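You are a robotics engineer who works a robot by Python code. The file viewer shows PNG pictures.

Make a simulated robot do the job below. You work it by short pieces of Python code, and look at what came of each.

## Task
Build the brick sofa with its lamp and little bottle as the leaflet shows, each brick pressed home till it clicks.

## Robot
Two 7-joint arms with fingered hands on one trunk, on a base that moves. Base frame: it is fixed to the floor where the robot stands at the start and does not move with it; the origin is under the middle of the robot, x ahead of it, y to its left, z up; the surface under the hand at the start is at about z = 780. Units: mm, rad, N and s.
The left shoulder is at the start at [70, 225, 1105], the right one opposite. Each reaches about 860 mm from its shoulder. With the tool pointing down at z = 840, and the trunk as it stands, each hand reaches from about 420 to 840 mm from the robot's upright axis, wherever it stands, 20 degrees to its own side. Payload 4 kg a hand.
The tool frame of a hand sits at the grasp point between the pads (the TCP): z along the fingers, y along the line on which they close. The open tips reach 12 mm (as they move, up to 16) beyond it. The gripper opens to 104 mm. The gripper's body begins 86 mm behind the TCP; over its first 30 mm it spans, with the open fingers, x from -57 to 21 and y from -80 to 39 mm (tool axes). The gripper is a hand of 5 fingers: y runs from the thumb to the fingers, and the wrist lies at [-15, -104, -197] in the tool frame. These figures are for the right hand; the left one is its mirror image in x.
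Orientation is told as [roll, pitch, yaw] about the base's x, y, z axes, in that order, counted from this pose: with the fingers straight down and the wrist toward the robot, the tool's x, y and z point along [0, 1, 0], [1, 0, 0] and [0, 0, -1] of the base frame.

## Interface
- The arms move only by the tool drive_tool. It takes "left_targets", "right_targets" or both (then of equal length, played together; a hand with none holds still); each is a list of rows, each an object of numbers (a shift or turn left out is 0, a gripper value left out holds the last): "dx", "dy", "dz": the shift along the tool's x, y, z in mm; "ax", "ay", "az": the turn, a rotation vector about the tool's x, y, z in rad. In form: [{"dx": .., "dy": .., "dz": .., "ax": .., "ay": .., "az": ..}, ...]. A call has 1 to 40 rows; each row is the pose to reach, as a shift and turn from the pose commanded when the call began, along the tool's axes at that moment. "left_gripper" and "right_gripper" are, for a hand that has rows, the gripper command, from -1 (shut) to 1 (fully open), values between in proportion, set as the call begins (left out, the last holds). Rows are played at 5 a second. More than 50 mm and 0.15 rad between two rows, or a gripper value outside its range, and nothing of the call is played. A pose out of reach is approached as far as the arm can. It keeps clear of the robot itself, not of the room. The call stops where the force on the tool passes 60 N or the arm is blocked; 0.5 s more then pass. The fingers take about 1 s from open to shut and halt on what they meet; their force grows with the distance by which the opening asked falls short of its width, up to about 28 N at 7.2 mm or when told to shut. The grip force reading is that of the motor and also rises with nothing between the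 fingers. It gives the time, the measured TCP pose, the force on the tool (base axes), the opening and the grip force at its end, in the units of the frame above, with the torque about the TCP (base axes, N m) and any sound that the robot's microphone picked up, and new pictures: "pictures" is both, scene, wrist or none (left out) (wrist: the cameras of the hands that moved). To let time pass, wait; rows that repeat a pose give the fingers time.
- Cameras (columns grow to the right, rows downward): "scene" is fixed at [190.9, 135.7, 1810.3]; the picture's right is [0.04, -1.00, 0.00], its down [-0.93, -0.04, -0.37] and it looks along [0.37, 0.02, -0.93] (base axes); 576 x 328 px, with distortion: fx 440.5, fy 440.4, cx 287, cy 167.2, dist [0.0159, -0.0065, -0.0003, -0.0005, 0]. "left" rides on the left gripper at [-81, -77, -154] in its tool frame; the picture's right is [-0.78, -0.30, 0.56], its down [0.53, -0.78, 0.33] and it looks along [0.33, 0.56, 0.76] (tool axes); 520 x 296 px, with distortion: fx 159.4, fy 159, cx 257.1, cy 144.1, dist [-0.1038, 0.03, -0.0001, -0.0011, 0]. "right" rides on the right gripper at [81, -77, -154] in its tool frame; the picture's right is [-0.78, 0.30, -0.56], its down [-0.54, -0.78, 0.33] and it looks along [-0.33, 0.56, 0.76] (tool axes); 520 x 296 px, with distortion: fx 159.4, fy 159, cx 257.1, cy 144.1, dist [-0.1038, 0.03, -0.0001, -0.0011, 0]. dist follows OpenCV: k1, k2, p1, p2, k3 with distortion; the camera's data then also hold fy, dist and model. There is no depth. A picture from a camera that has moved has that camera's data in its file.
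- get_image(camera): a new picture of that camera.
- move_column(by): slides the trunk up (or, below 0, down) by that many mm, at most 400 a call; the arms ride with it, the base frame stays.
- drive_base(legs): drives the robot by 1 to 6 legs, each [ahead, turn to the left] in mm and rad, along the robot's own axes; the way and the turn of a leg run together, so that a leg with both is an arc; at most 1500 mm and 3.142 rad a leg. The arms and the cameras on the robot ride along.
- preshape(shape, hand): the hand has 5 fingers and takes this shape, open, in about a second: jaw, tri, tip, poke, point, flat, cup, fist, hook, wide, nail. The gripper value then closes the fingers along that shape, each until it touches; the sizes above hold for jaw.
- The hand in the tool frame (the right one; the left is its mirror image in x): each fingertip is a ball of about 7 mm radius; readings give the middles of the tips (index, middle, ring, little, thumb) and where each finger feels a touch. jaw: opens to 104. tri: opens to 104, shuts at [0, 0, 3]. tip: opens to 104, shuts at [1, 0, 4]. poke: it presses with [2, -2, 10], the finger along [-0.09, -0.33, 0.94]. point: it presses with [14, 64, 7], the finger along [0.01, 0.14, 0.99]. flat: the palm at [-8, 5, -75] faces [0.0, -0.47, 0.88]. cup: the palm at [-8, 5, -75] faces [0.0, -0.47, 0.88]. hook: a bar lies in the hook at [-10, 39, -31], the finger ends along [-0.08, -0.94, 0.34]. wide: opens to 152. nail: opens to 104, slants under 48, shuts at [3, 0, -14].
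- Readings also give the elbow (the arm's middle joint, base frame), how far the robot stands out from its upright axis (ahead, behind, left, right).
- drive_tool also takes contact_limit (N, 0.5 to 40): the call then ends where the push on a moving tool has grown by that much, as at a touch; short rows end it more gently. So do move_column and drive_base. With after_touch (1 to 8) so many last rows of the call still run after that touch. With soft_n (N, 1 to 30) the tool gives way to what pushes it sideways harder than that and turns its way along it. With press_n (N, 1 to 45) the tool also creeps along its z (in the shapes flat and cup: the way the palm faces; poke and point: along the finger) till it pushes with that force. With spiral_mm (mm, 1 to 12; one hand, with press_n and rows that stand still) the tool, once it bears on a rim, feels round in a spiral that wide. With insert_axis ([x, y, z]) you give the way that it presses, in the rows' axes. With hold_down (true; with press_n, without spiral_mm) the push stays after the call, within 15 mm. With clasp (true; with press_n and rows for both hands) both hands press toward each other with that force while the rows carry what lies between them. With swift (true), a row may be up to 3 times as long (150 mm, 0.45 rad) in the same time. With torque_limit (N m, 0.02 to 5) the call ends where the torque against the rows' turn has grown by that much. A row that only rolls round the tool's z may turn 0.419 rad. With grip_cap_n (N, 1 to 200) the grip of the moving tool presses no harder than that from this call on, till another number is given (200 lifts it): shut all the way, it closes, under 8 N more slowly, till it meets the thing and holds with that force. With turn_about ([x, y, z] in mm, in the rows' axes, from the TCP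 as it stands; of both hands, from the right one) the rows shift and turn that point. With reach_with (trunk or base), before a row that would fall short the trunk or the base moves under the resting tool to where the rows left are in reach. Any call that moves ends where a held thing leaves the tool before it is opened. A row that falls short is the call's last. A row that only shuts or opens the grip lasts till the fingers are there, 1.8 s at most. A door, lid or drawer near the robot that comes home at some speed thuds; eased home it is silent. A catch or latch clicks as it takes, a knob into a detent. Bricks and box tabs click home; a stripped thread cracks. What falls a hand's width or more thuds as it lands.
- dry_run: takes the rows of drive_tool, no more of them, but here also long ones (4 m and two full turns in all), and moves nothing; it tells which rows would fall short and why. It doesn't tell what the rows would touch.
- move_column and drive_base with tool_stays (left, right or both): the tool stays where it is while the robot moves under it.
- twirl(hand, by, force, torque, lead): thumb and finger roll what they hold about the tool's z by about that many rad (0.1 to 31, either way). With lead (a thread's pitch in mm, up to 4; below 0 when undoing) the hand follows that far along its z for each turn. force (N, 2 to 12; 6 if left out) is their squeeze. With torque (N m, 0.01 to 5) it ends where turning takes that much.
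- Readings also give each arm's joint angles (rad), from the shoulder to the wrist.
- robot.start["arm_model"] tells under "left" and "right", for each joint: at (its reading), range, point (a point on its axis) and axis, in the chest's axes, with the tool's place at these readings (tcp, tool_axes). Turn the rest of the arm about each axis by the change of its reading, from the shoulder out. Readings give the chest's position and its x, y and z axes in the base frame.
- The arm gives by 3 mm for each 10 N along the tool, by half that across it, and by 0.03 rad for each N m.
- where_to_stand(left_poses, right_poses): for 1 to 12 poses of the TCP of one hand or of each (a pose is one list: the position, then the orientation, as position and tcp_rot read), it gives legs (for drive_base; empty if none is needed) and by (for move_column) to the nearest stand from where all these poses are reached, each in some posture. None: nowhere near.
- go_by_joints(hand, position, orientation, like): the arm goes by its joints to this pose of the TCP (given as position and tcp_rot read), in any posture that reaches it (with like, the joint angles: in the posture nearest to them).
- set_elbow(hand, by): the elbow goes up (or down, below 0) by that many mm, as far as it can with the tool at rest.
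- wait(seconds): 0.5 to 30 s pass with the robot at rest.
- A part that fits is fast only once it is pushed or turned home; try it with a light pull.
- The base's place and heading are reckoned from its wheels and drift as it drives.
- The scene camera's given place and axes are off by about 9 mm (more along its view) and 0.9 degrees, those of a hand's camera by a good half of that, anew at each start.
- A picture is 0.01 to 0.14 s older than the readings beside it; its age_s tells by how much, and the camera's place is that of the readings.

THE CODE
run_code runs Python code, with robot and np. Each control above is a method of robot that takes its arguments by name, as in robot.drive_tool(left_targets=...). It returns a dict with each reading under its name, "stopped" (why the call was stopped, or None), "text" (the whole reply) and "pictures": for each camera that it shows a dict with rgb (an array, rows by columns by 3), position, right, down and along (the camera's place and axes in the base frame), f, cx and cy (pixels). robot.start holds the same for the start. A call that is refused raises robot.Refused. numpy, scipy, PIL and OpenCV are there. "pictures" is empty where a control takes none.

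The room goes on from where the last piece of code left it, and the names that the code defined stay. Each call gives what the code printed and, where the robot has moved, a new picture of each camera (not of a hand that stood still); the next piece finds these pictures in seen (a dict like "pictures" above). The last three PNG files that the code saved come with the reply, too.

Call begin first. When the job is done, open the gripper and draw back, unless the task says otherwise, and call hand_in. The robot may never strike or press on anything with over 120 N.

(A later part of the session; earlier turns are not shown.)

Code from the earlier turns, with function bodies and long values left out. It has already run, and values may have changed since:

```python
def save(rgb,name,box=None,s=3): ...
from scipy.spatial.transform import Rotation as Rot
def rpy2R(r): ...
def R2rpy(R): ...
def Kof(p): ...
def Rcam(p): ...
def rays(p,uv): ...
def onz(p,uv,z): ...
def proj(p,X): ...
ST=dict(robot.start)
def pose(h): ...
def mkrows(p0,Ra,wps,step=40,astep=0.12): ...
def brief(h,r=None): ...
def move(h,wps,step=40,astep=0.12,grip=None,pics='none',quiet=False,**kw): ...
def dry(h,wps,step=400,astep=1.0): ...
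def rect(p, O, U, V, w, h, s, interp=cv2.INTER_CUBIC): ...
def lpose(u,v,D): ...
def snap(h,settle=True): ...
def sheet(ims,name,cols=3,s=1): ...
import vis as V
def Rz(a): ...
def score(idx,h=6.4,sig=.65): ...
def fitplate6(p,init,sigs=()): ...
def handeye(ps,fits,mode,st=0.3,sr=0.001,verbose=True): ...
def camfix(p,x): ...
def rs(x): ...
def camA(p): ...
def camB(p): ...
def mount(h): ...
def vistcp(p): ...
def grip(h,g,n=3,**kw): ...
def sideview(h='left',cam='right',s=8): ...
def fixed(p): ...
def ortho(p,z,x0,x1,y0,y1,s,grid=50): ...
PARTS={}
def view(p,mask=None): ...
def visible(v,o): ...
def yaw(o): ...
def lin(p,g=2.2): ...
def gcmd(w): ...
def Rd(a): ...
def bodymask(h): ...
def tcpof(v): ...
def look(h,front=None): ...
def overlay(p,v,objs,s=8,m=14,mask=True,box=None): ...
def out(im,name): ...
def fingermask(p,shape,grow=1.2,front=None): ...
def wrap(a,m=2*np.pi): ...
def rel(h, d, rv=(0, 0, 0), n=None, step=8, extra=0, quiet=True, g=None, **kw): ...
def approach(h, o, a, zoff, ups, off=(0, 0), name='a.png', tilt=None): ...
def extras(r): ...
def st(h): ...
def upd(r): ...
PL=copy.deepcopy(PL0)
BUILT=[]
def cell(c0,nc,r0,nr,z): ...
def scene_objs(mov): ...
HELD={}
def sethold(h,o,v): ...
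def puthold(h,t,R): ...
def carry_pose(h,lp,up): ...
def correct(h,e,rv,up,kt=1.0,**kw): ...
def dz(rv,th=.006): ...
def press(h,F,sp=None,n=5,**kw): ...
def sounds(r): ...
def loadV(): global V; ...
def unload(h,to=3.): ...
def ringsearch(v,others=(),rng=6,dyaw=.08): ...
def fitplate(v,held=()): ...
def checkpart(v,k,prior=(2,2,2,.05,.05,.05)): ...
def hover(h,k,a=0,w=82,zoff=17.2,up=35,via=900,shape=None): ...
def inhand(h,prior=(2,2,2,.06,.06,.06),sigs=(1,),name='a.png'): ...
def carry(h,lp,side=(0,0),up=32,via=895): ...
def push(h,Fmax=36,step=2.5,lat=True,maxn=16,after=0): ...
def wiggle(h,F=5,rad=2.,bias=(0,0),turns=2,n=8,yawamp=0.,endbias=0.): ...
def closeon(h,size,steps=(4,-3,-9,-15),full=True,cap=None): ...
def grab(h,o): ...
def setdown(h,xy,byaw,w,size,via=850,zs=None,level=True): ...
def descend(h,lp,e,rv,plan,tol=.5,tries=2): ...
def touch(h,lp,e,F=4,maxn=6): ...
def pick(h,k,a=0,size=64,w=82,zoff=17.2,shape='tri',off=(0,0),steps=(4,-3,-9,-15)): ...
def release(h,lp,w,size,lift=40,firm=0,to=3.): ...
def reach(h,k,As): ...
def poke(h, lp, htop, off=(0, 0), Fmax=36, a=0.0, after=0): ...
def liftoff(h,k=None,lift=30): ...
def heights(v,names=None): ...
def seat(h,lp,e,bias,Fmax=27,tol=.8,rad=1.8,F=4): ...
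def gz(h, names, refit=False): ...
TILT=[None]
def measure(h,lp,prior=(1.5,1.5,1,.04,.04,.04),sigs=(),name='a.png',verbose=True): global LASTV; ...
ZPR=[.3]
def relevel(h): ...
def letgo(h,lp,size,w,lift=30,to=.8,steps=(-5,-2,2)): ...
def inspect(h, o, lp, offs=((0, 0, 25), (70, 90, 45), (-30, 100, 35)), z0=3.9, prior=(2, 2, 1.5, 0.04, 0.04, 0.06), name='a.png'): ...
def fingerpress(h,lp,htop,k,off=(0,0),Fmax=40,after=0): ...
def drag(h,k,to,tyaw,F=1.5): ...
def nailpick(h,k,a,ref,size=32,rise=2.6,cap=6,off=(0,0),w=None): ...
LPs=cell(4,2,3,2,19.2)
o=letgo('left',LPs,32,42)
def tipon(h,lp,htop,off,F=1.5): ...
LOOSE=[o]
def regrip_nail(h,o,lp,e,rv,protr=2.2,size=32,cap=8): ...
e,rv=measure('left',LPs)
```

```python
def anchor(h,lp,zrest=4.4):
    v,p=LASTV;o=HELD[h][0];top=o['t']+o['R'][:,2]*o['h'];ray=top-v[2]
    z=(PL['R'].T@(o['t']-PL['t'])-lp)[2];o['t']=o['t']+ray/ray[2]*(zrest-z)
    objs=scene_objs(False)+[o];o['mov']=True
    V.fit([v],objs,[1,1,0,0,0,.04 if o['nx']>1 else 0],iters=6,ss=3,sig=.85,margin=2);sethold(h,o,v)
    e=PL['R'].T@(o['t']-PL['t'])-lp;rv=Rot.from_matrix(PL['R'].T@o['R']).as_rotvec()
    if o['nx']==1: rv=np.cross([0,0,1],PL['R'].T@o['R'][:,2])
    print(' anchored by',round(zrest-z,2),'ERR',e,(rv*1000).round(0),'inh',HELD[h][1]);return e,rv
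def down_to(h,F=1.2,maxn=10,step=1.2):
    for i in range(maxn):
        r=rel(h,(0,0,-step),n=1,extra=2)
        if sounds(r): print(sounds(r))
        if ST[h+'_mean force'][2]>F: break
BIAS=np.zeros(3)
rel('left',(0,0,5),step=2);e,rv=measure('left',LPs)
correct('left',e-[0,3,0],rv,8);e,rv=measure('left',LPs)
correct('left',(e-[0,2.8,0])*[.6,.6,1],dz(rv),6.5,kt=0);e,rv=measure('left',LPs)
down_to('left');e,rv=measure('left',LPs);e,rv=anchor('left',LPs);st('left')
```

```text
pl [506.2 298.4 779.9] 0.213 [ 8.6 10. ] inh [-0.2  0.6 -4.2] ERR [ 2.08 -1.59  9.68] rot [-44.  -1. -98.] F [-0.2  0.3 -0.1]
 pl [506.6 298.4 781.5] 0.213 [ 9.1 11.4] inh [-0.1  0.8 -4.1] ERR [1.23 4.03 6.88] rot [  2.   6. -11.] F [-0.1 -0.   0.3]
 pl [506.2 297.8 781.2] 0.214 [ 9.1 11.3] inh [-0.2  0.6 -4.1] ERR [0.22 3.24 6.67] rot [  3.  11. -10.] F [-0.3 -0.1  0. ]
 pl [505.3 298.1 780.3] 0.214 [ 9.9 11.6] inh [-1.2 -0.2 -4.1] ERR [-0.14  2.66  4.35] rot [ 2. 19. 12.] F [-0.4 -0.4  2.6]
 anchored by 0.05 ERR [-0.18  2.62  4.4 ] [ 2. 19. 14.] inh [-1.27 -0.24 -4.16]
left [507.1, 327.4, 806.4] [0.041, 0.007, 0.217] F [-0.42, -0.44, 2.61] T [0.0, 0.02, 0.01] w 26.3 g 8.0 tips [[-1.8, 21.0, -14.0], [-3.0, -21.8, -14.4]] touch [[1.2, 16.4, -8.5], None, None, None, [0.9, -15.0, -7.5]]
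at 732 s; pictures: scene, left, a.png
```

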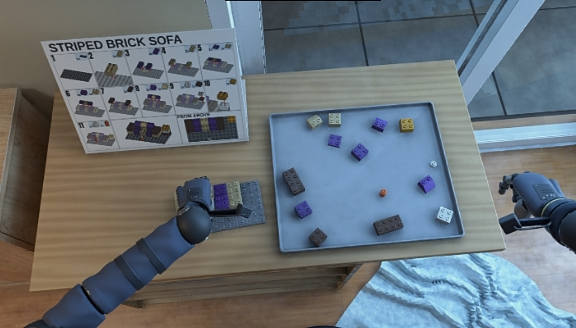

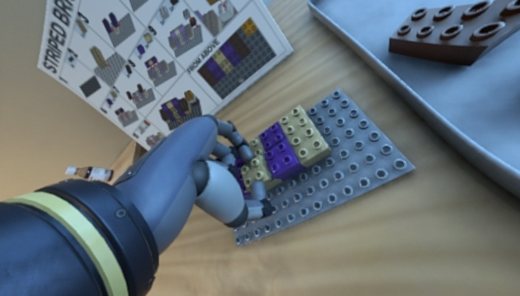

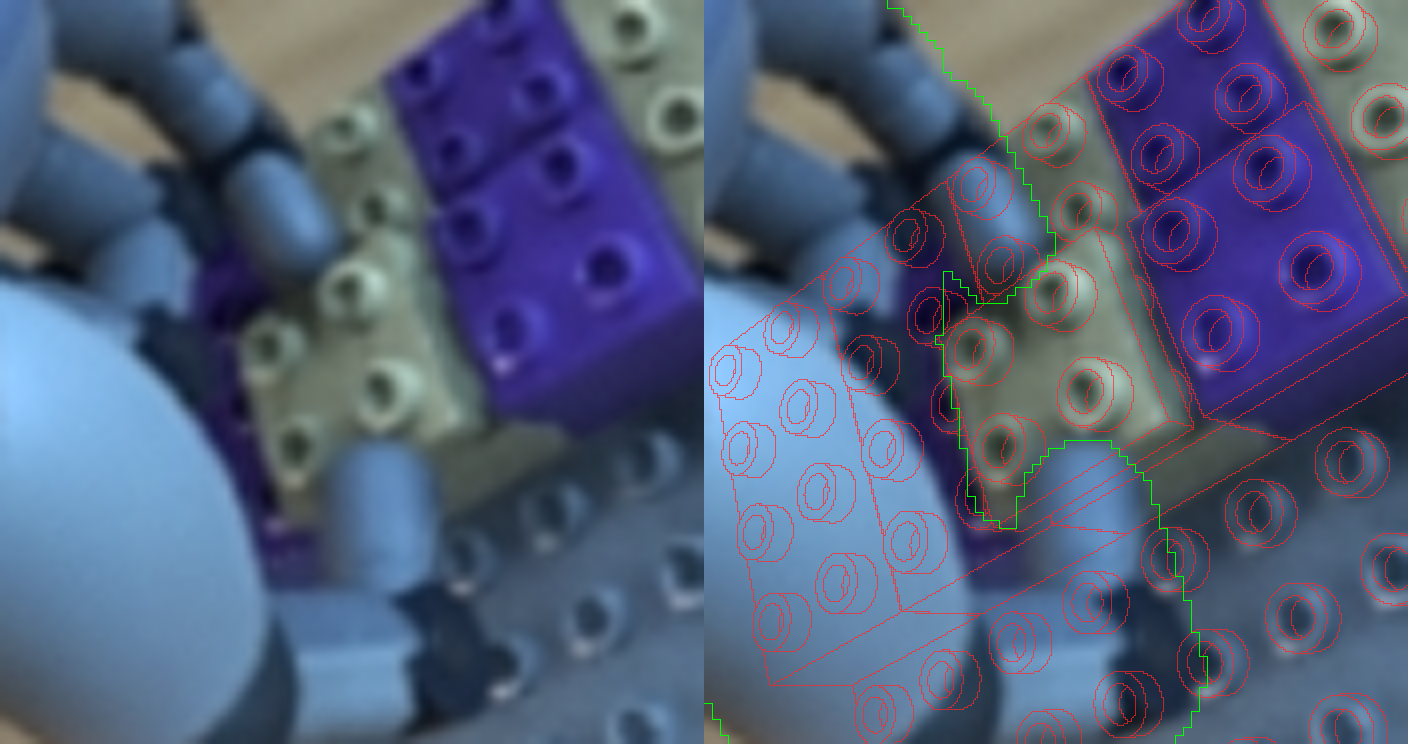

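```python
def slide_in(h,lp,e,rv,F=1.5,n=6,tol=.35,gain=.8):
    for i in range(n):
        d=(e-BIAS)[:2]
        if np.abs(d).max()<tol and abs(rv[2])<.025: break
        f=ST[h+'_mean force'][2];w=np.array([0,0,-dz(rv[2],.012)])
        r=rel(h,PL['R']@np.r_[-np.clip(d*gain,-1.5,1.5),np.clip((f-F)*.4,-.6,1)],w,n=2,extra=1)
        if sounds(r): print(sounds(r))
        e,rv=measure(h,lp)
    return e,rv
e,rv=slide_in('left',LPs,e,rv);st('left')
```

```text
pl [506.5 298.4 781.1] 0.215 [ 8.2 10.2] inh [-1.4 -0.4 -4.2] ERR [-0.69  0.56  4.3 ] rot [-3. 22. 19.] F [0.1 0.3 0.4]
 pl [505.1 298.7 780.8] 0.219 [ 8.8 10.8] inh [-1.3 -0.2 -4.2] ERR [ 0.29 -0.22  4.07] rot [-5. 25. -2.] F [-0.3 -0.  -0.3]
left [508.4, 325.7, 806.6] [0.038, 0.007, 0.207] F [-0.32, -0.05, -0.29] T [0.0, 0.0, 0.03] w 26.2 g 8.3 tips [[-1.8, 21.0, -14.0], [-3.0, -21.8, -14.4]] touch [[1.4, 16.5, -6.8], None, None, None, [0.0, -16.1, -8.2]]
at 734 s; pictures: scene, left, a.png
```

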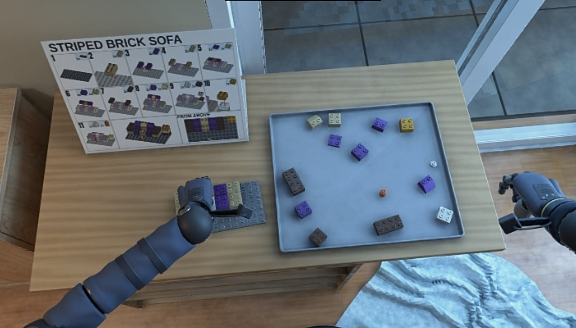

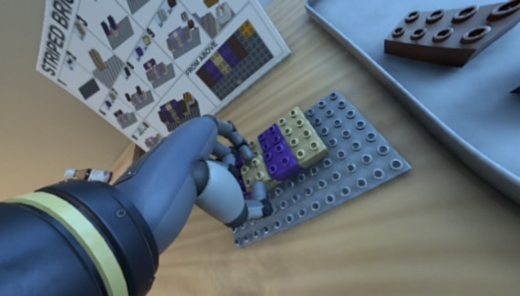

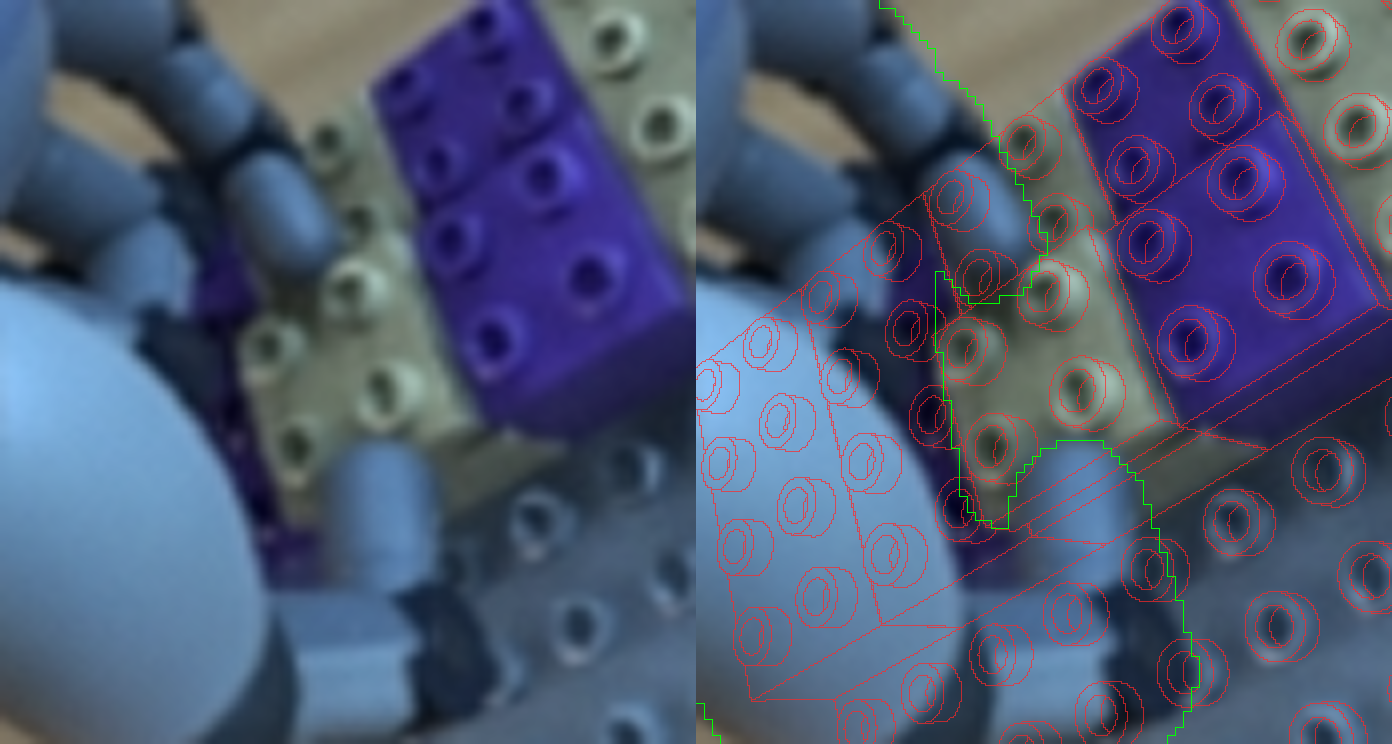

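```python
down_to('left',F=4.5,step=1.2);ZPR[0]=.3;e,rv=measure('left',LPs)
o=letgo('left',LPs,32,42,to=1.5)
e,rv=inspect('left',o,LPs)
```

```text
pl [505.9 298.6 780.8] 0.216 [8.2 9.7] inh [-1.   0.2 -4.2] ERR [ 0.07 -0.36  3.12] rot [-4. 30. 10.] F [-0.5  0.8  5.3]
unloaded [509.2, 324.3, 806.0] [-0.4, -0.3, 2.4] [0.02, -0.02, 0.03]
left [509.2, 326.3, 804.4] [0.038, 0.007, 0.208] F [0.03, -0.13, 0.02] T [-0.03, 0.04, -0.02] w 42.0 g 0.1 tips [[-0.9, 27.7, -13.9], [-1.3, -28.6, -14.4]] touch None
 inspect Tp ERR [ 0.13 -0.01  3.43] rot [16. 29.  1.] [ 9.8 12.2  9.8] sd [0.03 0.03 0.1 ]
at 749 s; pictures: scene, left, a.png
```

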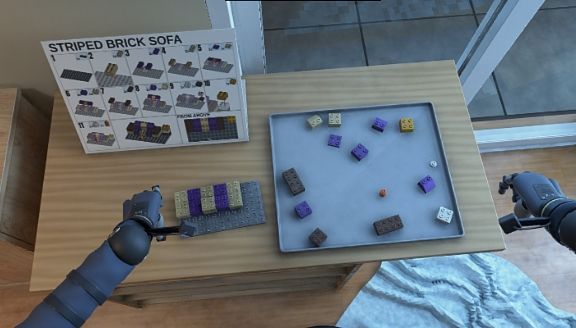

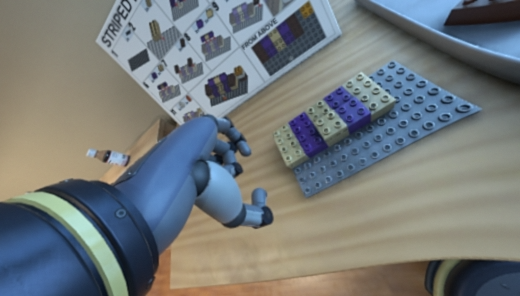

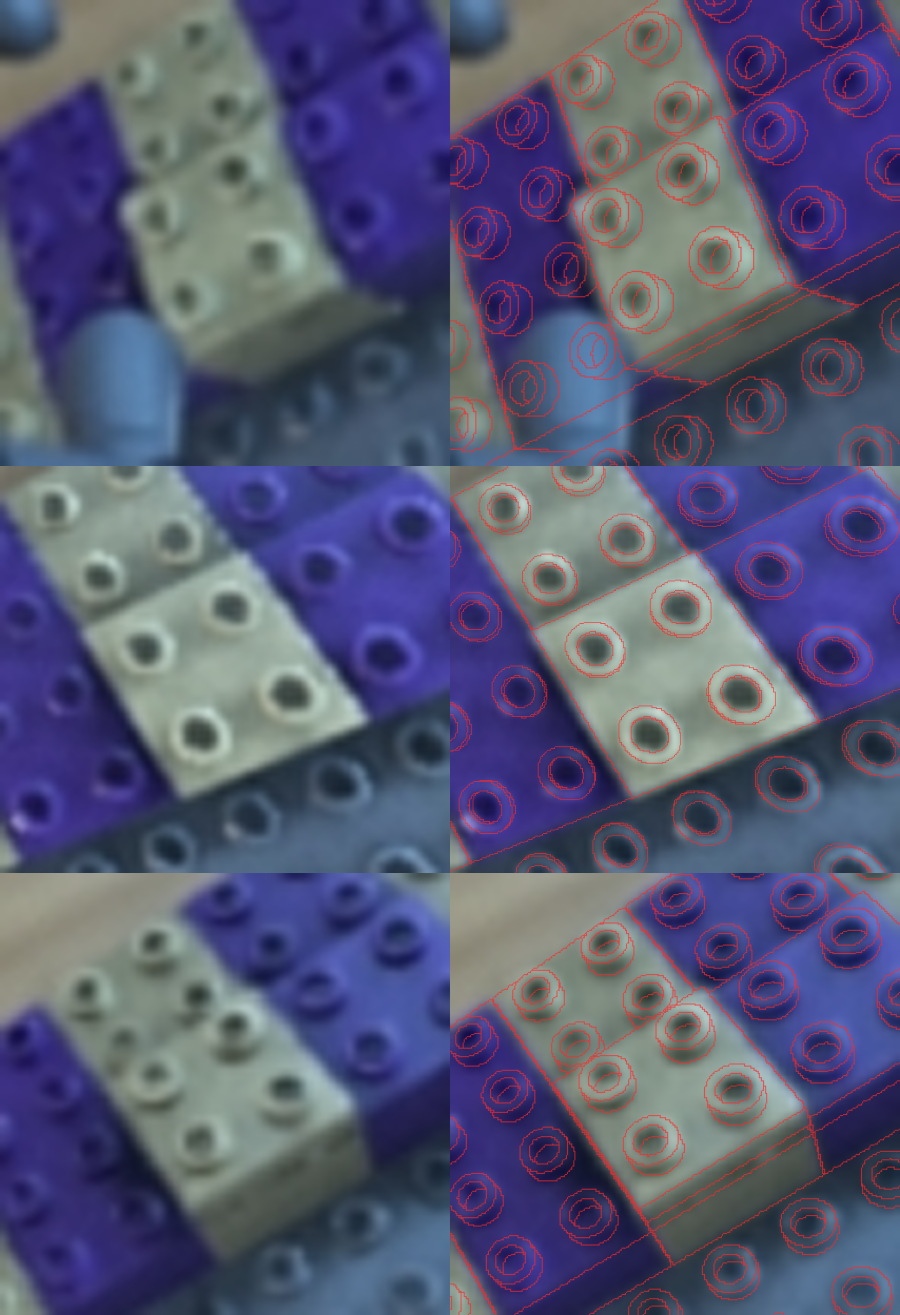

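```python
BUILT.append((o,LPs));LOOSE=[]
hd=fingerpress('left',LPs,6.4,'Tp',off=(-1.5,1),Fmax=30,after=2)
if hd: drag('left','Ppa',(610,15),-.23)
```

```text
tip off [-1.3  -1.67  2.15]
left p=[507.2 327.1 826.9] rot=[0.004, -0.002, 0.217] F=[-0.2, 0.2, 2.3] w=0.0 g=0.0 stop=stopped in row 8 (left hand): the force on the tool changed by as much as was asked; the commanded pose now lies on the row's line, as far along as the tool got
left [507.2, 327.1, 826.9] [0.004, -0.002, 0.217] F None T [-0.03, 0.01, 0.0] w 0.0 g 0.0 tips [[-2.2, -0.4, 3.3], [-6.0, -3.4, -40.6]] touch [[-4.4, 3.3, 10.9], None, None, None, None]
push z/F 826.5/6 826.3/8 823.8/10 822.8/12* 822.0/13 823.8/18 heard: click F [-1.99, 0.62, 18.41] T [-0.05, -0.1, 0.02]
left [507.0, 326.4, 823.8] [0.0, -0.017, 0.215] F [-1.99, 0.62, 18.41] T [-0.05, -0.1, 0.02] w 0.0 g 0.1 tips [[-1.8, -0.3, 3.0], [-6.0, -3.4, -40.6]] touch [[-5.7, 4.4, 10.4], None, None, None, None]
unloaded [507.9, 327.9, 823.1] [1.9, 0.4, 3.1] [-0.05, -0.03, 0.02]
 plate [506.85 299.34 780.24] 0.214
 check Tp [-0.45 -0.83  1.21] [-16.  17.  -1.] [8.7] sd [0.34 0.54 1.06]
 part [697.5   15.69 784.  ] -0.24909372112399852
left p=[698.3  18.2 801.8] rot=[-0.01, -0.006, -0.235] F=[0.1, 0.7, 1.1] w=0.0 g=0.1 stop=stopped in row 7 (left hand): the force on the tool changed by as much as was asked; the commanded pose now lies on the row's line, as far along as the tool got
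left [698.3, 18.2, 801.8] [-0.01, -0.006, -0.235] F None T [0.01, -0.03, 0.01] w 0.0 g 0.1 tips [[-2.3, 0.4, 3.3], [-6.0, -3.4, -40.6]] touch [[-5.1, 4.0, 11.0], None, None, None, None]
left [610.1, 15.9, 800.7] [-0.01, -0.006, -0.233] F None T [0.01, 0.03, 0.01] w 0.0 g 0.1 tips [[-2.3, 0.4, 3.3], [-6.0, -3.4, -40.6]] touch None
 now [611.05  12.75 784.  ] -0.24872213040956717 [np.float64(6.9)]
at 782 s; pictures: scene, left, b.png, a.png
```

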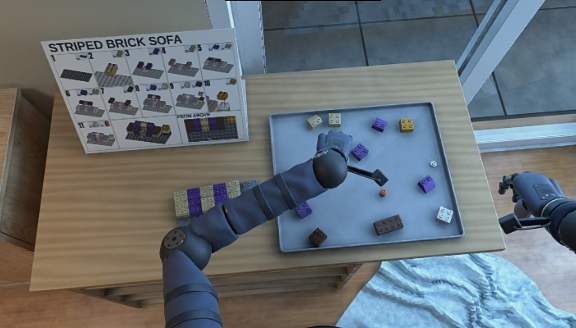

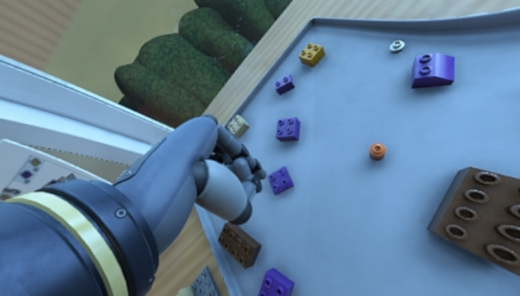

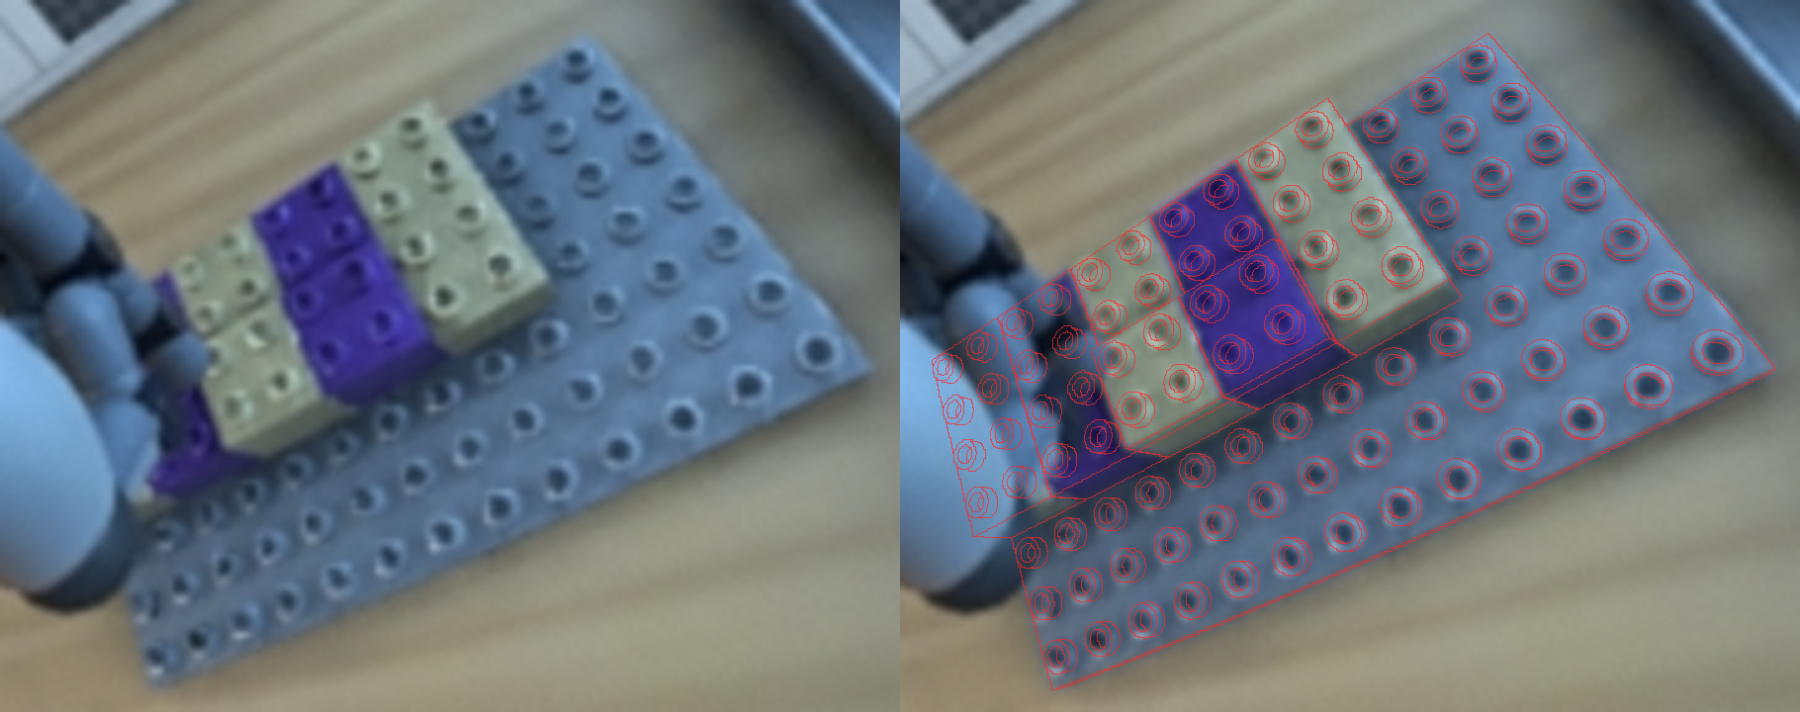

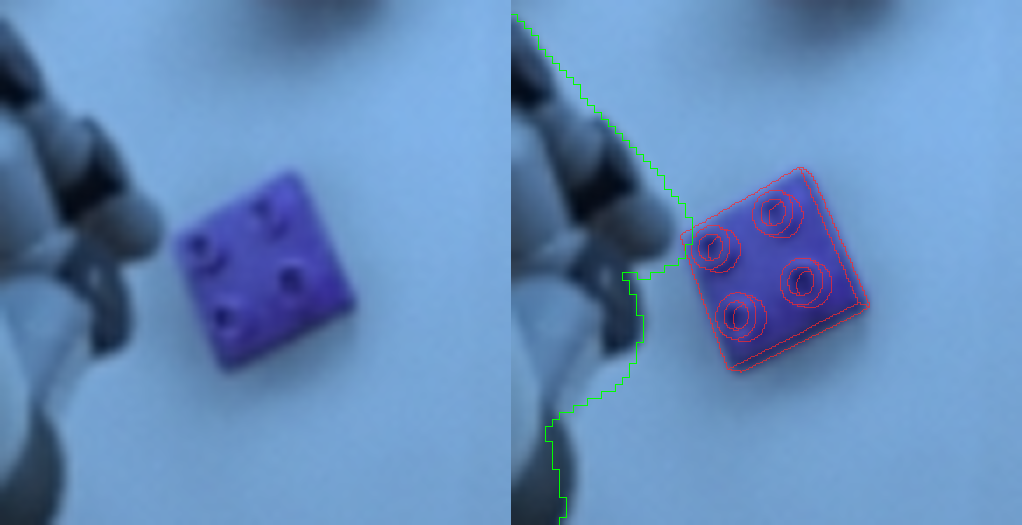

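```python
def place_anchored(h,lp,side,F=4.5,up0=24,clear=13,via=870,zrest=4.4):
    side=np.array(side,float)
    e,rv=carry(h,lp,side,up=up0,via=via)
    correct(h,e-np.r_[side,0],dz(rv,.005),clear,kt=KT[0],contact_limit=3);e,rv=measure(h,lp)
    d=e-np.r_[side,0];d[:2]*=.7
    correct(h,d,dz(rv,.008),8,kt=KT[0]*.5,contact_limit=3);e,rv=measure(h,lp)
    down_to(h);e,rv=measure(h,lp);e,rv=anchor(h,lp,zrest)
    e,rv=slide_in(h,lp,e,rv,n=8);st(h)
    return e,rv
KT=[0]
o=nailpick('left','Ppa',0,['B24b','P22b','P22a','Or'],cap=8,rise=2.3)
TILT[0]=.008;ZPR[0]=.15;relevel('left')
LPs=cell(2,2,3,2,19.2)
e,rv=place_anchored('left',LPs,(1,4))
```

```text
left p=[610.3  12.2 819.2] rot=[-0.004, 0.001, -0.249] F=[0.7, 1.1, -0.3] w=43.5 g=0.0 stop=None
 part [611.12  12.3  784.  ] -0.229 [7.9] move [  1.06   0.58 -27.15] [ 3.39  1.23 20.85]
 part [611.71  13.44 784.  ] -0.237 [7.1] move [ -0.31  -0.04 -11.64] [ 2.64  2.45 -3.5 ]
 part [611.9   11.82 784.  ] -0.232 [7.6] move [ 0.51 -0.61  0.31] [-4.12 -0.06 -0.92]
left [612.3, 12.4, 777.6] [0.006, 0.002, -0.23] F [0.07, 0.4, 1.52] T [-0.04, -0.03, 0.0] w 43.9 g 0.1 tips [[-1.7, 29.4, -13.6], [-1.2, -29.2, -15.5]] touch None
 over floor 2.96
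left [613.4, 11.2, 780.8] [0.005, 0.001, -0.23] F [0.47, 0.01, 1.92] T [0.03, 0.04, 0.01] w 26.4 g 8.0 tips [[-2.3, 20.2, -13.7], [-1.8, -22.1, -15.0]] touch [[0.8, 15.8, -8.5], None, None, None, [2.2, -16.4, -6.9]]
 inhand [-0.45 -0.27 -4.39] world tilt [-223.   31.   23.] [8.5]
left [614.4, 13.6, 793.1] [0.005, 0.001, -0.232] F [0.0, -0.37, -0.24] T [-0.02, -0.01, 0.0] w 26.0 g 7.3 tips [[-2.3, 20.4, -13.5], [-1.8, -22.1, -15.0]] touch [[0.9, 15.4, -8.3], None, None, None, [1.9, -16.4, -7.2]]
 pl [507.1 299.5 781.2] 0.211 [7.9 6.1] inh [-0.2  0.4 -4.3] ERR [ 1.7   3.5  23.32] rot [ 14.  10. -20.] F [ 0.5 -0.2 -0.3]
 pl [507.1 298.3 781.2] 0.214 [9.7 8. ] inh [ 0.1  0.6 -4.3] ERR [ 1.79  6.76 13.93] rot [28. 18. -1.] F [-0.2  0.1  0.2]
 pl [506.5 298.8 780.7] 0.214 [9.6 6.8] inh [-0.6  0.2 -4.3] ERR [0.34 3.89 7.31] rot [ 41.  22. -13.] F [-0.  -0.3  0.3]
 pl [507.5 299.7 780.2] 0.212 [8.4 5.6] inh [-0.1  0.1 -4.2] ERR [0.84 4.29 4.41] rot [38. 27. 32.] F [-1.2  0.4  2.2]
 anchored by -0.01 ERR [0.83 4.31 4.4 ] [38. 27. 34.] inh [-0.09  0.07 -4.22]
 pl [507.6 299.8 781. ] 0.211 [8.9 6.9] inh [-0.6 -0.4 -4.2] ERR [-0.55  1.92  4.59] rot [38. 30. 39.] F [-0.3 -0.7  0.3]
 pl [507.4 300.  780.7] 0.212 [8.4 6.4] inh [-0.8 -0.3 -4.2] ERR [0.   0.11 4.09] rot [35. 30. 18.] F [0.2 0.  0.9]
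left [503.9, 357.4, 805.9] [0.007, 0.001, 0.177] F [0.19, 0.05, 0.89] T [0.0, 0.02, 0.05] w 26.2 g 8.3 tips [[-1.6, 19.0, -14.5], [-2.8, -22.2, -13.0]] touch [[1.4, 15.0, -8.0], None, None, None, [0.8, -15.8, -6.8]]
at 818 s; pictures: scene, left, a.png
```

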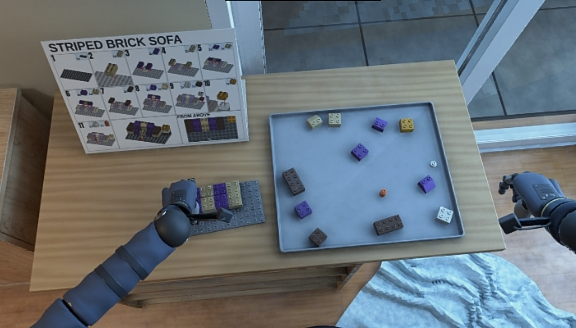

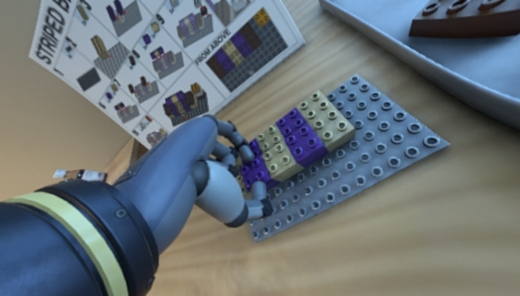

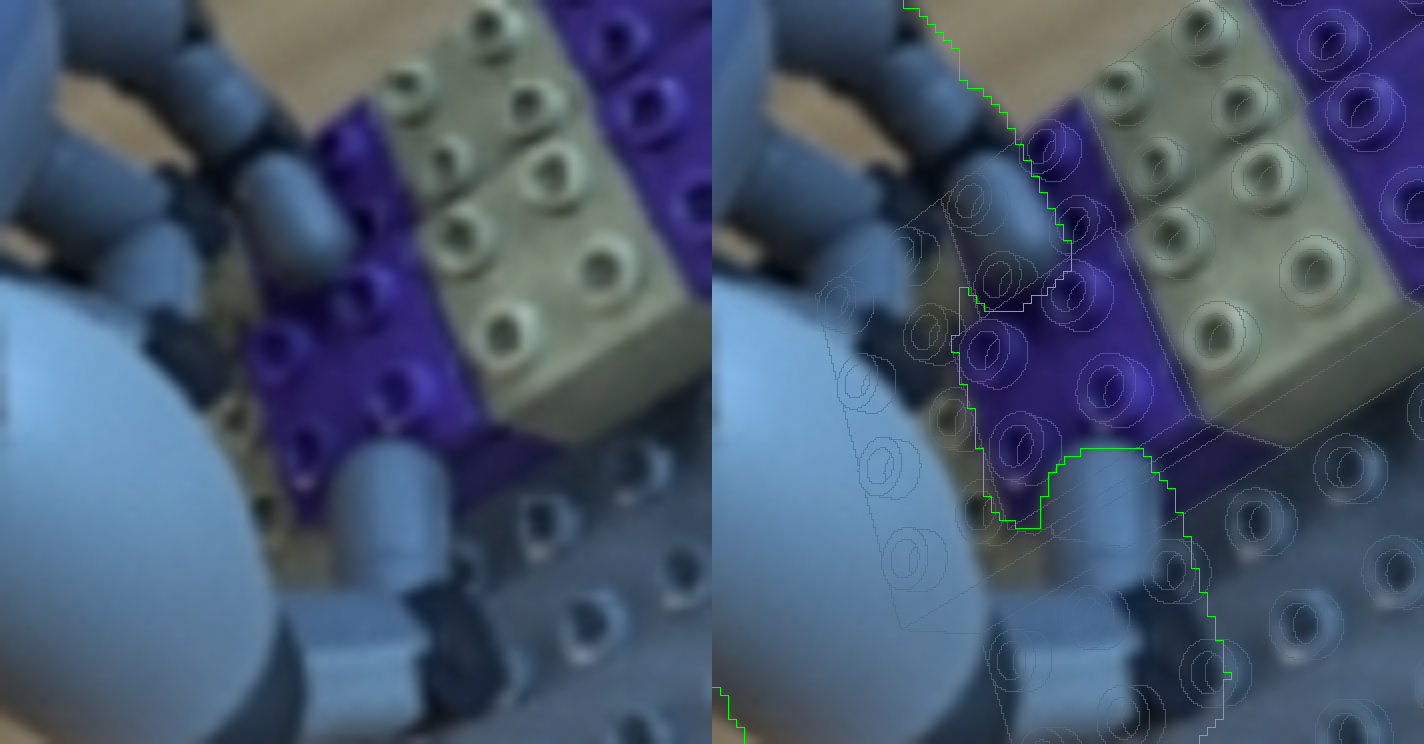

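```python
def finish_loose(h,lp,size=32,w=42,F=4.5,Fmax=30,off=(-1.5,1)):
    down_to(h,F=F,step=1.2);e,rv=measure(h,lp,name=None)
    o=letgo(h,lp,size,w,to=1.5)
    e,rv=inspect(h,o,lp);hd=None
    if np.abs(e[:2]).max()<.55 and abs(rv[2])<.03 and e[2]<4.6:
        BUILT.append((o,lp));hd=fingerpress(h,lp,o['h'],o['name'],off=off,Fmax=Fmax,after=2)
    return o,e,rv,hd
o,e,rv,hd=finish_loose('left',LPs)
```

```text
pl [507.5 300.8 781.1] 0.211 [9.5 6.6] inh [-0.6  0.1 -4.2] ERR [0.29 0.08 3.2 ] rot [34. 28. -3.] F [-1.  -0.3  5.2]
unloaded [503.6, 357.7, 805.0] [0.7, -0.7, 0.6] [0.03, -0.01, 0.08]
left [503.5, 357.6, 804.8] [0.006, 0.0, 0.176] F [0.17, 0.11, 0.27] T [-0.04, 0.03, 0.0] w 42.0 g 0.1 tips [[-1.3, 28.2, -14.4], [-1.2, -28.3, -15.6]] touch None
 inspect Ppa ERR [ 0.07 -0.06  4.07] rot [19. 10.  1.] [6.7 7.6 5.4] sd [0.04 0.04 0.15]
 tip off [ 0.21  1.53 -1.03]
left p=[499.3 360.  826. ] rot=[-0.003, -0.006, 0.194] F=[0.8, -1.0, 0.9] w=0.0 g=0.1 stop=stopped in row 8 (left hand): the force on the tool changed by as much as was asked; the commanded pose now lies on the row's line, as far along as the tool got
left [499.3, 360.0, 826.0] [-0.003, -0.006, 0.194] F None T [0.0, 0.0, -0.01] w 0.0 g 0.1 tips [[-1.6, 0.9, 3.3], [-5.7, -3.2, -41.1]] touch [[-1.4, 0.2, 8.9], None, None, None, None]
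push z/F 825.9/3 825.4/5 825.6/8 824.7/11 822.4/12* 822.1/19 822.0/22 heard: click F [-2.39, 1.81, 21.62] T [-0.05, -0.02, 0.01]
left [498.9, 360.6, 822.0] [-0.007, -0.023, 0.196] F [-2.39, 1.81, 21.62] T [-0.05, -0.02, 0.01] w 0.0 g 0.0 tips [[-2.3, -1.1, 3.2], [-5.7, -3.2, -41.1]] touch [[-5.7, 2.6, 10.8], None, None, None, None]
unloaded [498.9, 362.0, 822.1] [0.2, -0.5, -0.5] [0.01, 0.01, -0.02]
 plate [504.18 300.57 781.28] 0.215
 check Ppa [ 0.42  0.17 -0.73] [-45.  14. -14.] [5.1] sd [0.38 0.56 1.15]
at 852 s; pictures: scene, left, a.png, b.png
```

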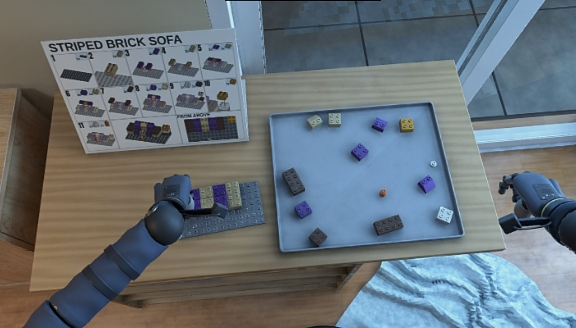

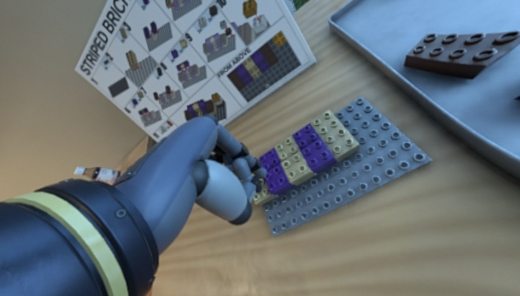

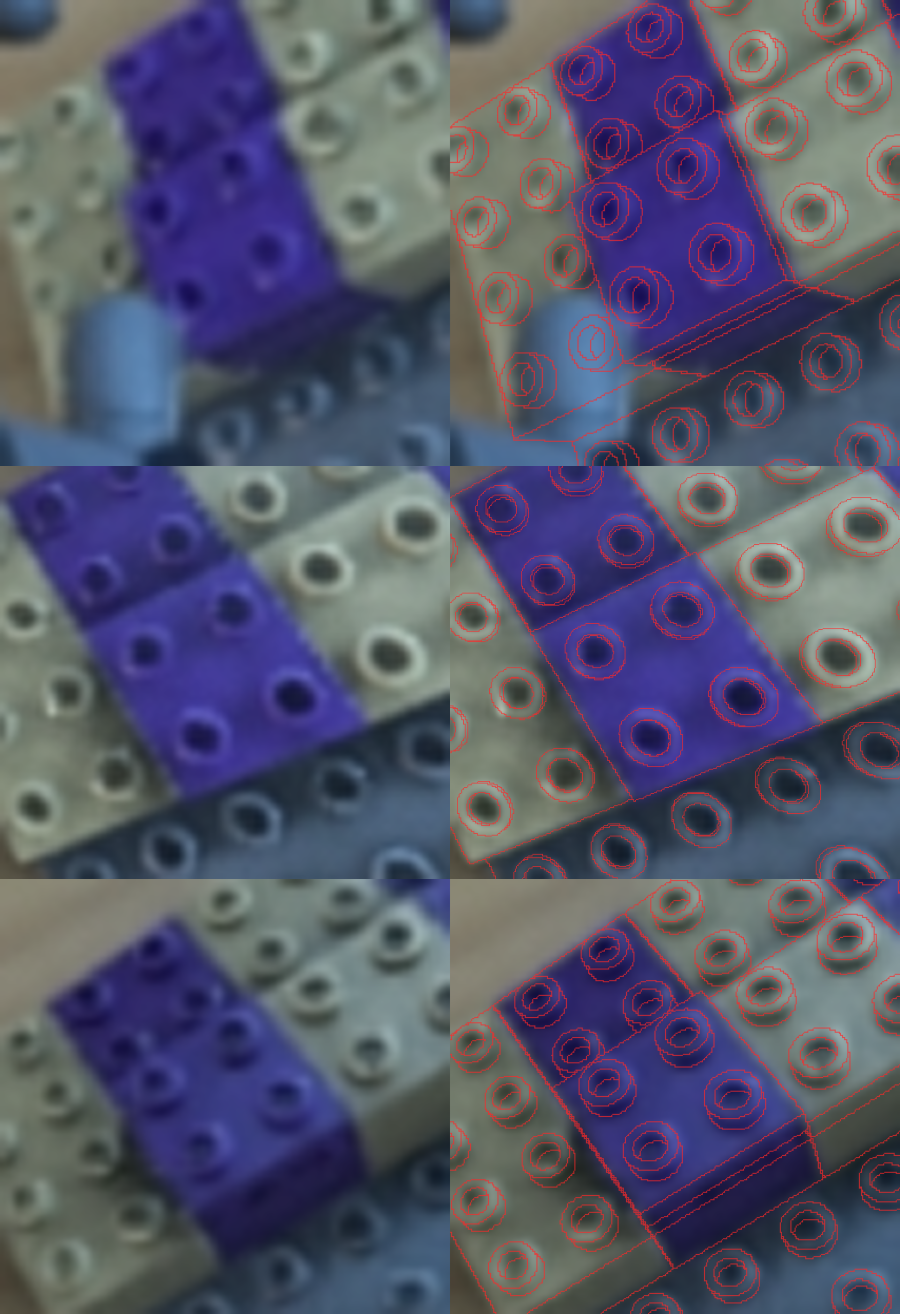

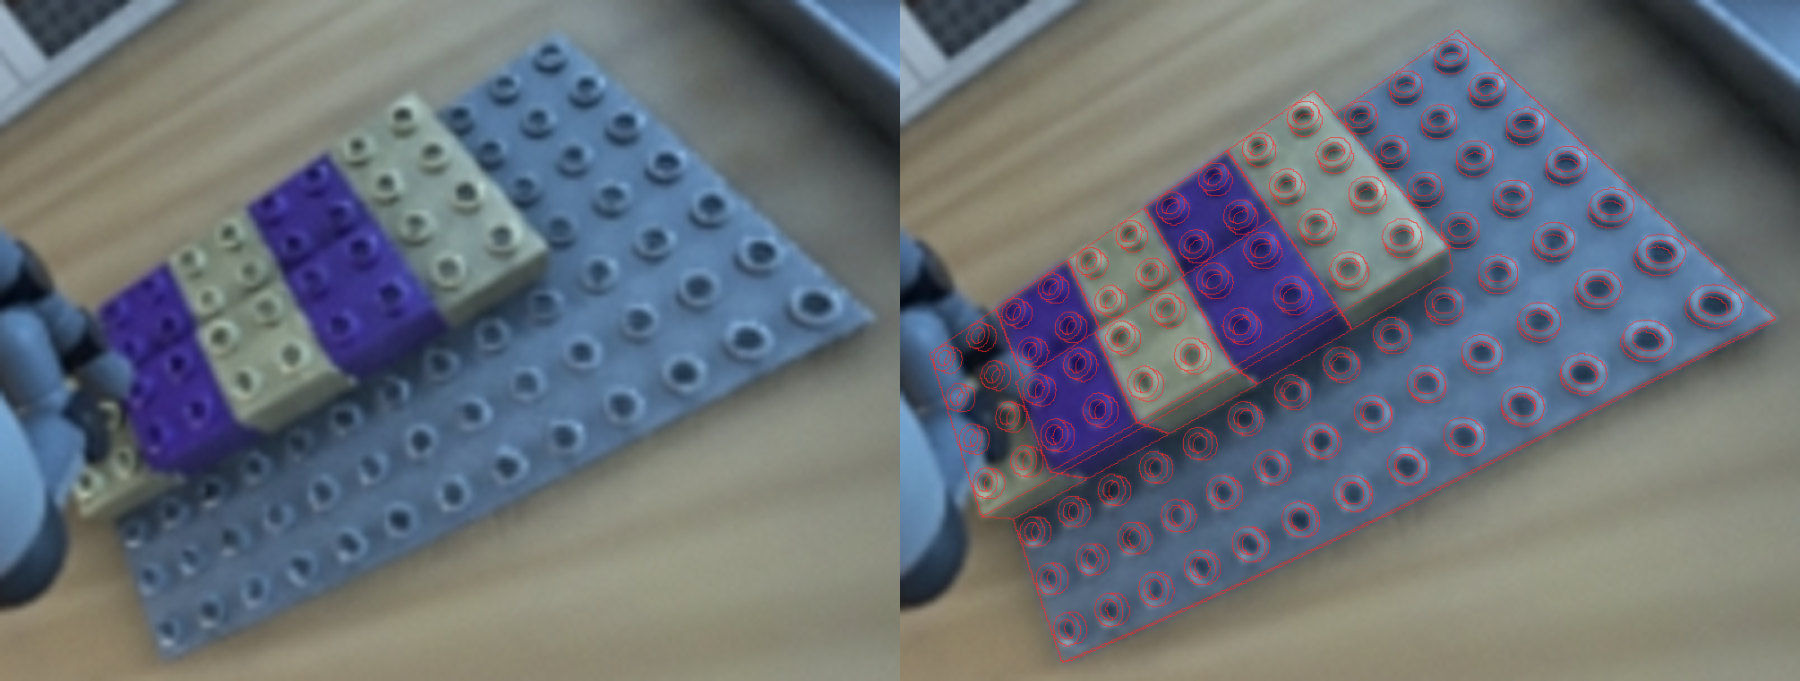

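```python
def nailpick2(h,k,a,hn=12,size=32,cap=10,off=(0,0),w=None):
    w=size+11 if w is None else w;zo=hn-6.8
    o=hover(h,k,a,w=w,zoff=zo,up=42,shape='nail')
    d=approach(h,o,a,zo,[17,0,None],off=off)
    if np.abs(d).max()>1.3: rel(h,d*.7,contact_limit=3)
    for s in (4,0,-4): grip(h,gcmd(size+s),4,grip_cap_n=cap)
    grip(h,-1,8,grip_cap_n=cap);upd(robot.wait(seconds=.7));st(h)
    grab(h,o);r=rel(h,(0,0,15),step=3);inhand(h,prior=(2,2,.7,.03,.03,.1 if o['nx']>1 else 0));st(h);return o
PARTS['P22a']['R']=Rz(yaw(PARTS['P22a'])-np.pi/2)
o=nailpick2('left','P22a',0)
TILT[0]=.015;ZPR[0]=.15;KT[0]=.7
LPs=cell(6,2,5,2,19.2)
e,rv=place_anchored('left',LPs,(3.5,0),up0=26,clear=14)
```

```text
left p=[668.2 -49.1 830.5] rot=[0.0, -0.003, -0.795] F=[0.0, -0.3, 0.6] w=42.7 g=0.0 stop=None
 part [662.23 -48.46 784.  ] -0.789 [7.8] move [ -5.11  -0.02 -22.91] [0.71 0.7  0.58]
 part [662.52 -49.56 784.  ] -0.785 [8.5] move [  1.47   0.56 -18.41] [0.71 0.71 4.89]
 part [663.25 -48.64 784.  ] -0.786 [7.] move [-0.03 -0.69  1.54] [ 1.42 -1.41 -3.93]
left [663.5, -48.7, 788.4] [-0.002, 0.0, -0.782] F [0.07, 0.22, 0.36] T [0.02, -0.03, 0.0] w 27.5 g 9.7 tips [[-2.1, 21.3, -14.3], [-1.8, -21.6, -15.3]] touch [[1.0, 16.5, -10.5], None, None, None, [0.2, -16.2, -10.0]]
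 inhand [-1.1  0.9  4.9] world tilt [-769.   12.  -10.] [8.1]
left [663.8, -47.6, 804.5] [-0.002, 0.0, -0.782] F [-0.21, -0.23, -0.31] T [-0.03, -0.02, -0.03] w 27.2 g 10.2 tips [[-2.1, 21.3, -14.3], [-1.8, -21.6, -15.3]] touch [[-0.8, 15.2, -10.9], None, None, None, [0.2, -16.1, -10.3]]
 pl [505.2 301.  780.5] 0.216 [8.3 6. ] inh [-0.2  1.2  4.9] ERR [ 2.65  1.97 26.76] rot [ 21. -11. -31.] F [ 0.3 -0.2  0.1]
 pl [503.6 300.  780.4] 0.215 [10.   6.3] inh [-1.2  1.3  4.9] ERR [ 3.79 -1.35 14.89] rot [ -5. -10.  42.] F [-0.2  0.5  0.1]
 pl [503.7 299.5 780.8] 0.215 [8.6 5.4] inh [-0.8  1.5  4.9] ERR [ 4.36 -0.02  7.25] rot [  5. -11.   0.] F [ 0.1  0.2 -0.2]
 pl [504.  299.8 781.2] 0.215 [8.2 5.5] inh [-0.1  1.5  5. ] ERR [3.91 0.27 3.09] rot [ -3.   7. -39.] F [1.  0.1 1.9]
 anchored by 1.31 ERR [ 3.19 -0.37  4.4 ] [ -3.   7. -35.] inh [-0.78  0.84  3.64]
 pl [504.2 300.2 780.6] 0.216 [10.   7.6] inh [-0.6  0.7  3.7] ERR [1.55 0.01 4.34] rot [ -1.  18. -15.] F [0.7 0.7 2.7]
 pl [504.5 299.8 779.9] 0.213 [9.7 6.5] inh [-0.4  0.4  3.7] ERR [-0.07  0.89  4.32] rot [25. 12.  2.] F [-0.3  0.  -0. ]
 pl [505.3 299.4 780. ] 0.21 [9.9 6.5] inh [-0.3  0.6  3.7] ERR [-0.01  0.91  3.9 ] rot [26.  8.  6.] F [0.3 0.8 2. ]
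 pl [504.7 298.5 780.2] 0.209 [11.   7.4] inh [-0.4  0.5  3.8] ERR [0.02 0.92 3.96] rot [25.  5.  7.] F [-0.5  0.1  0.3]
 pl [504.7 296.9 780.8] 0.207 [9.2 5.9] inh [-0.4  0.8  3.8] ERR [0.19 1.05 3.58] rot [19.  5.  7.] F [0.9 0.2 2.5]
 pl [504.7 296.9 780.9] 0.207 [9.3 6.1] inh [-0.3  0.6  3.8] ERR [0.07 1.1  3.6 ] rot [20.  6.  8.] F [0.3 0.5 1.5]
 pl [505.2 297.6 780.7] 0.207 [10.7  7.4] inh [-0.3  0.7  3.9] ERR [0.15 1.02 3.44] rot [21.  8.  6.] F [0.6 1.2 2.5]
 pl [505.  296.4 779.8] 0.204 [9.  6.2] inh [-0.3  0.7  3.9] ERR [0.18 1.05 3.49] rot [22.  1.  8.] F [-0.2  0.6  0.5]
left [545.6, 298.3, 812.7] [0.002, -0.005, 0.224] F [-0.17, 0.64, 0.54] T [-0.05, -0.04, -0.03] w 27.1 g 9.5 tips [[-2.1, 21.3, -14.3], [-1.6, -21.2, -15.1]] touch [[0.1, 15.9, -11.0], None, None, None, [-0.8, -16.2, -9.6]]
at 895 s; pictures: scene, left, a.png
```

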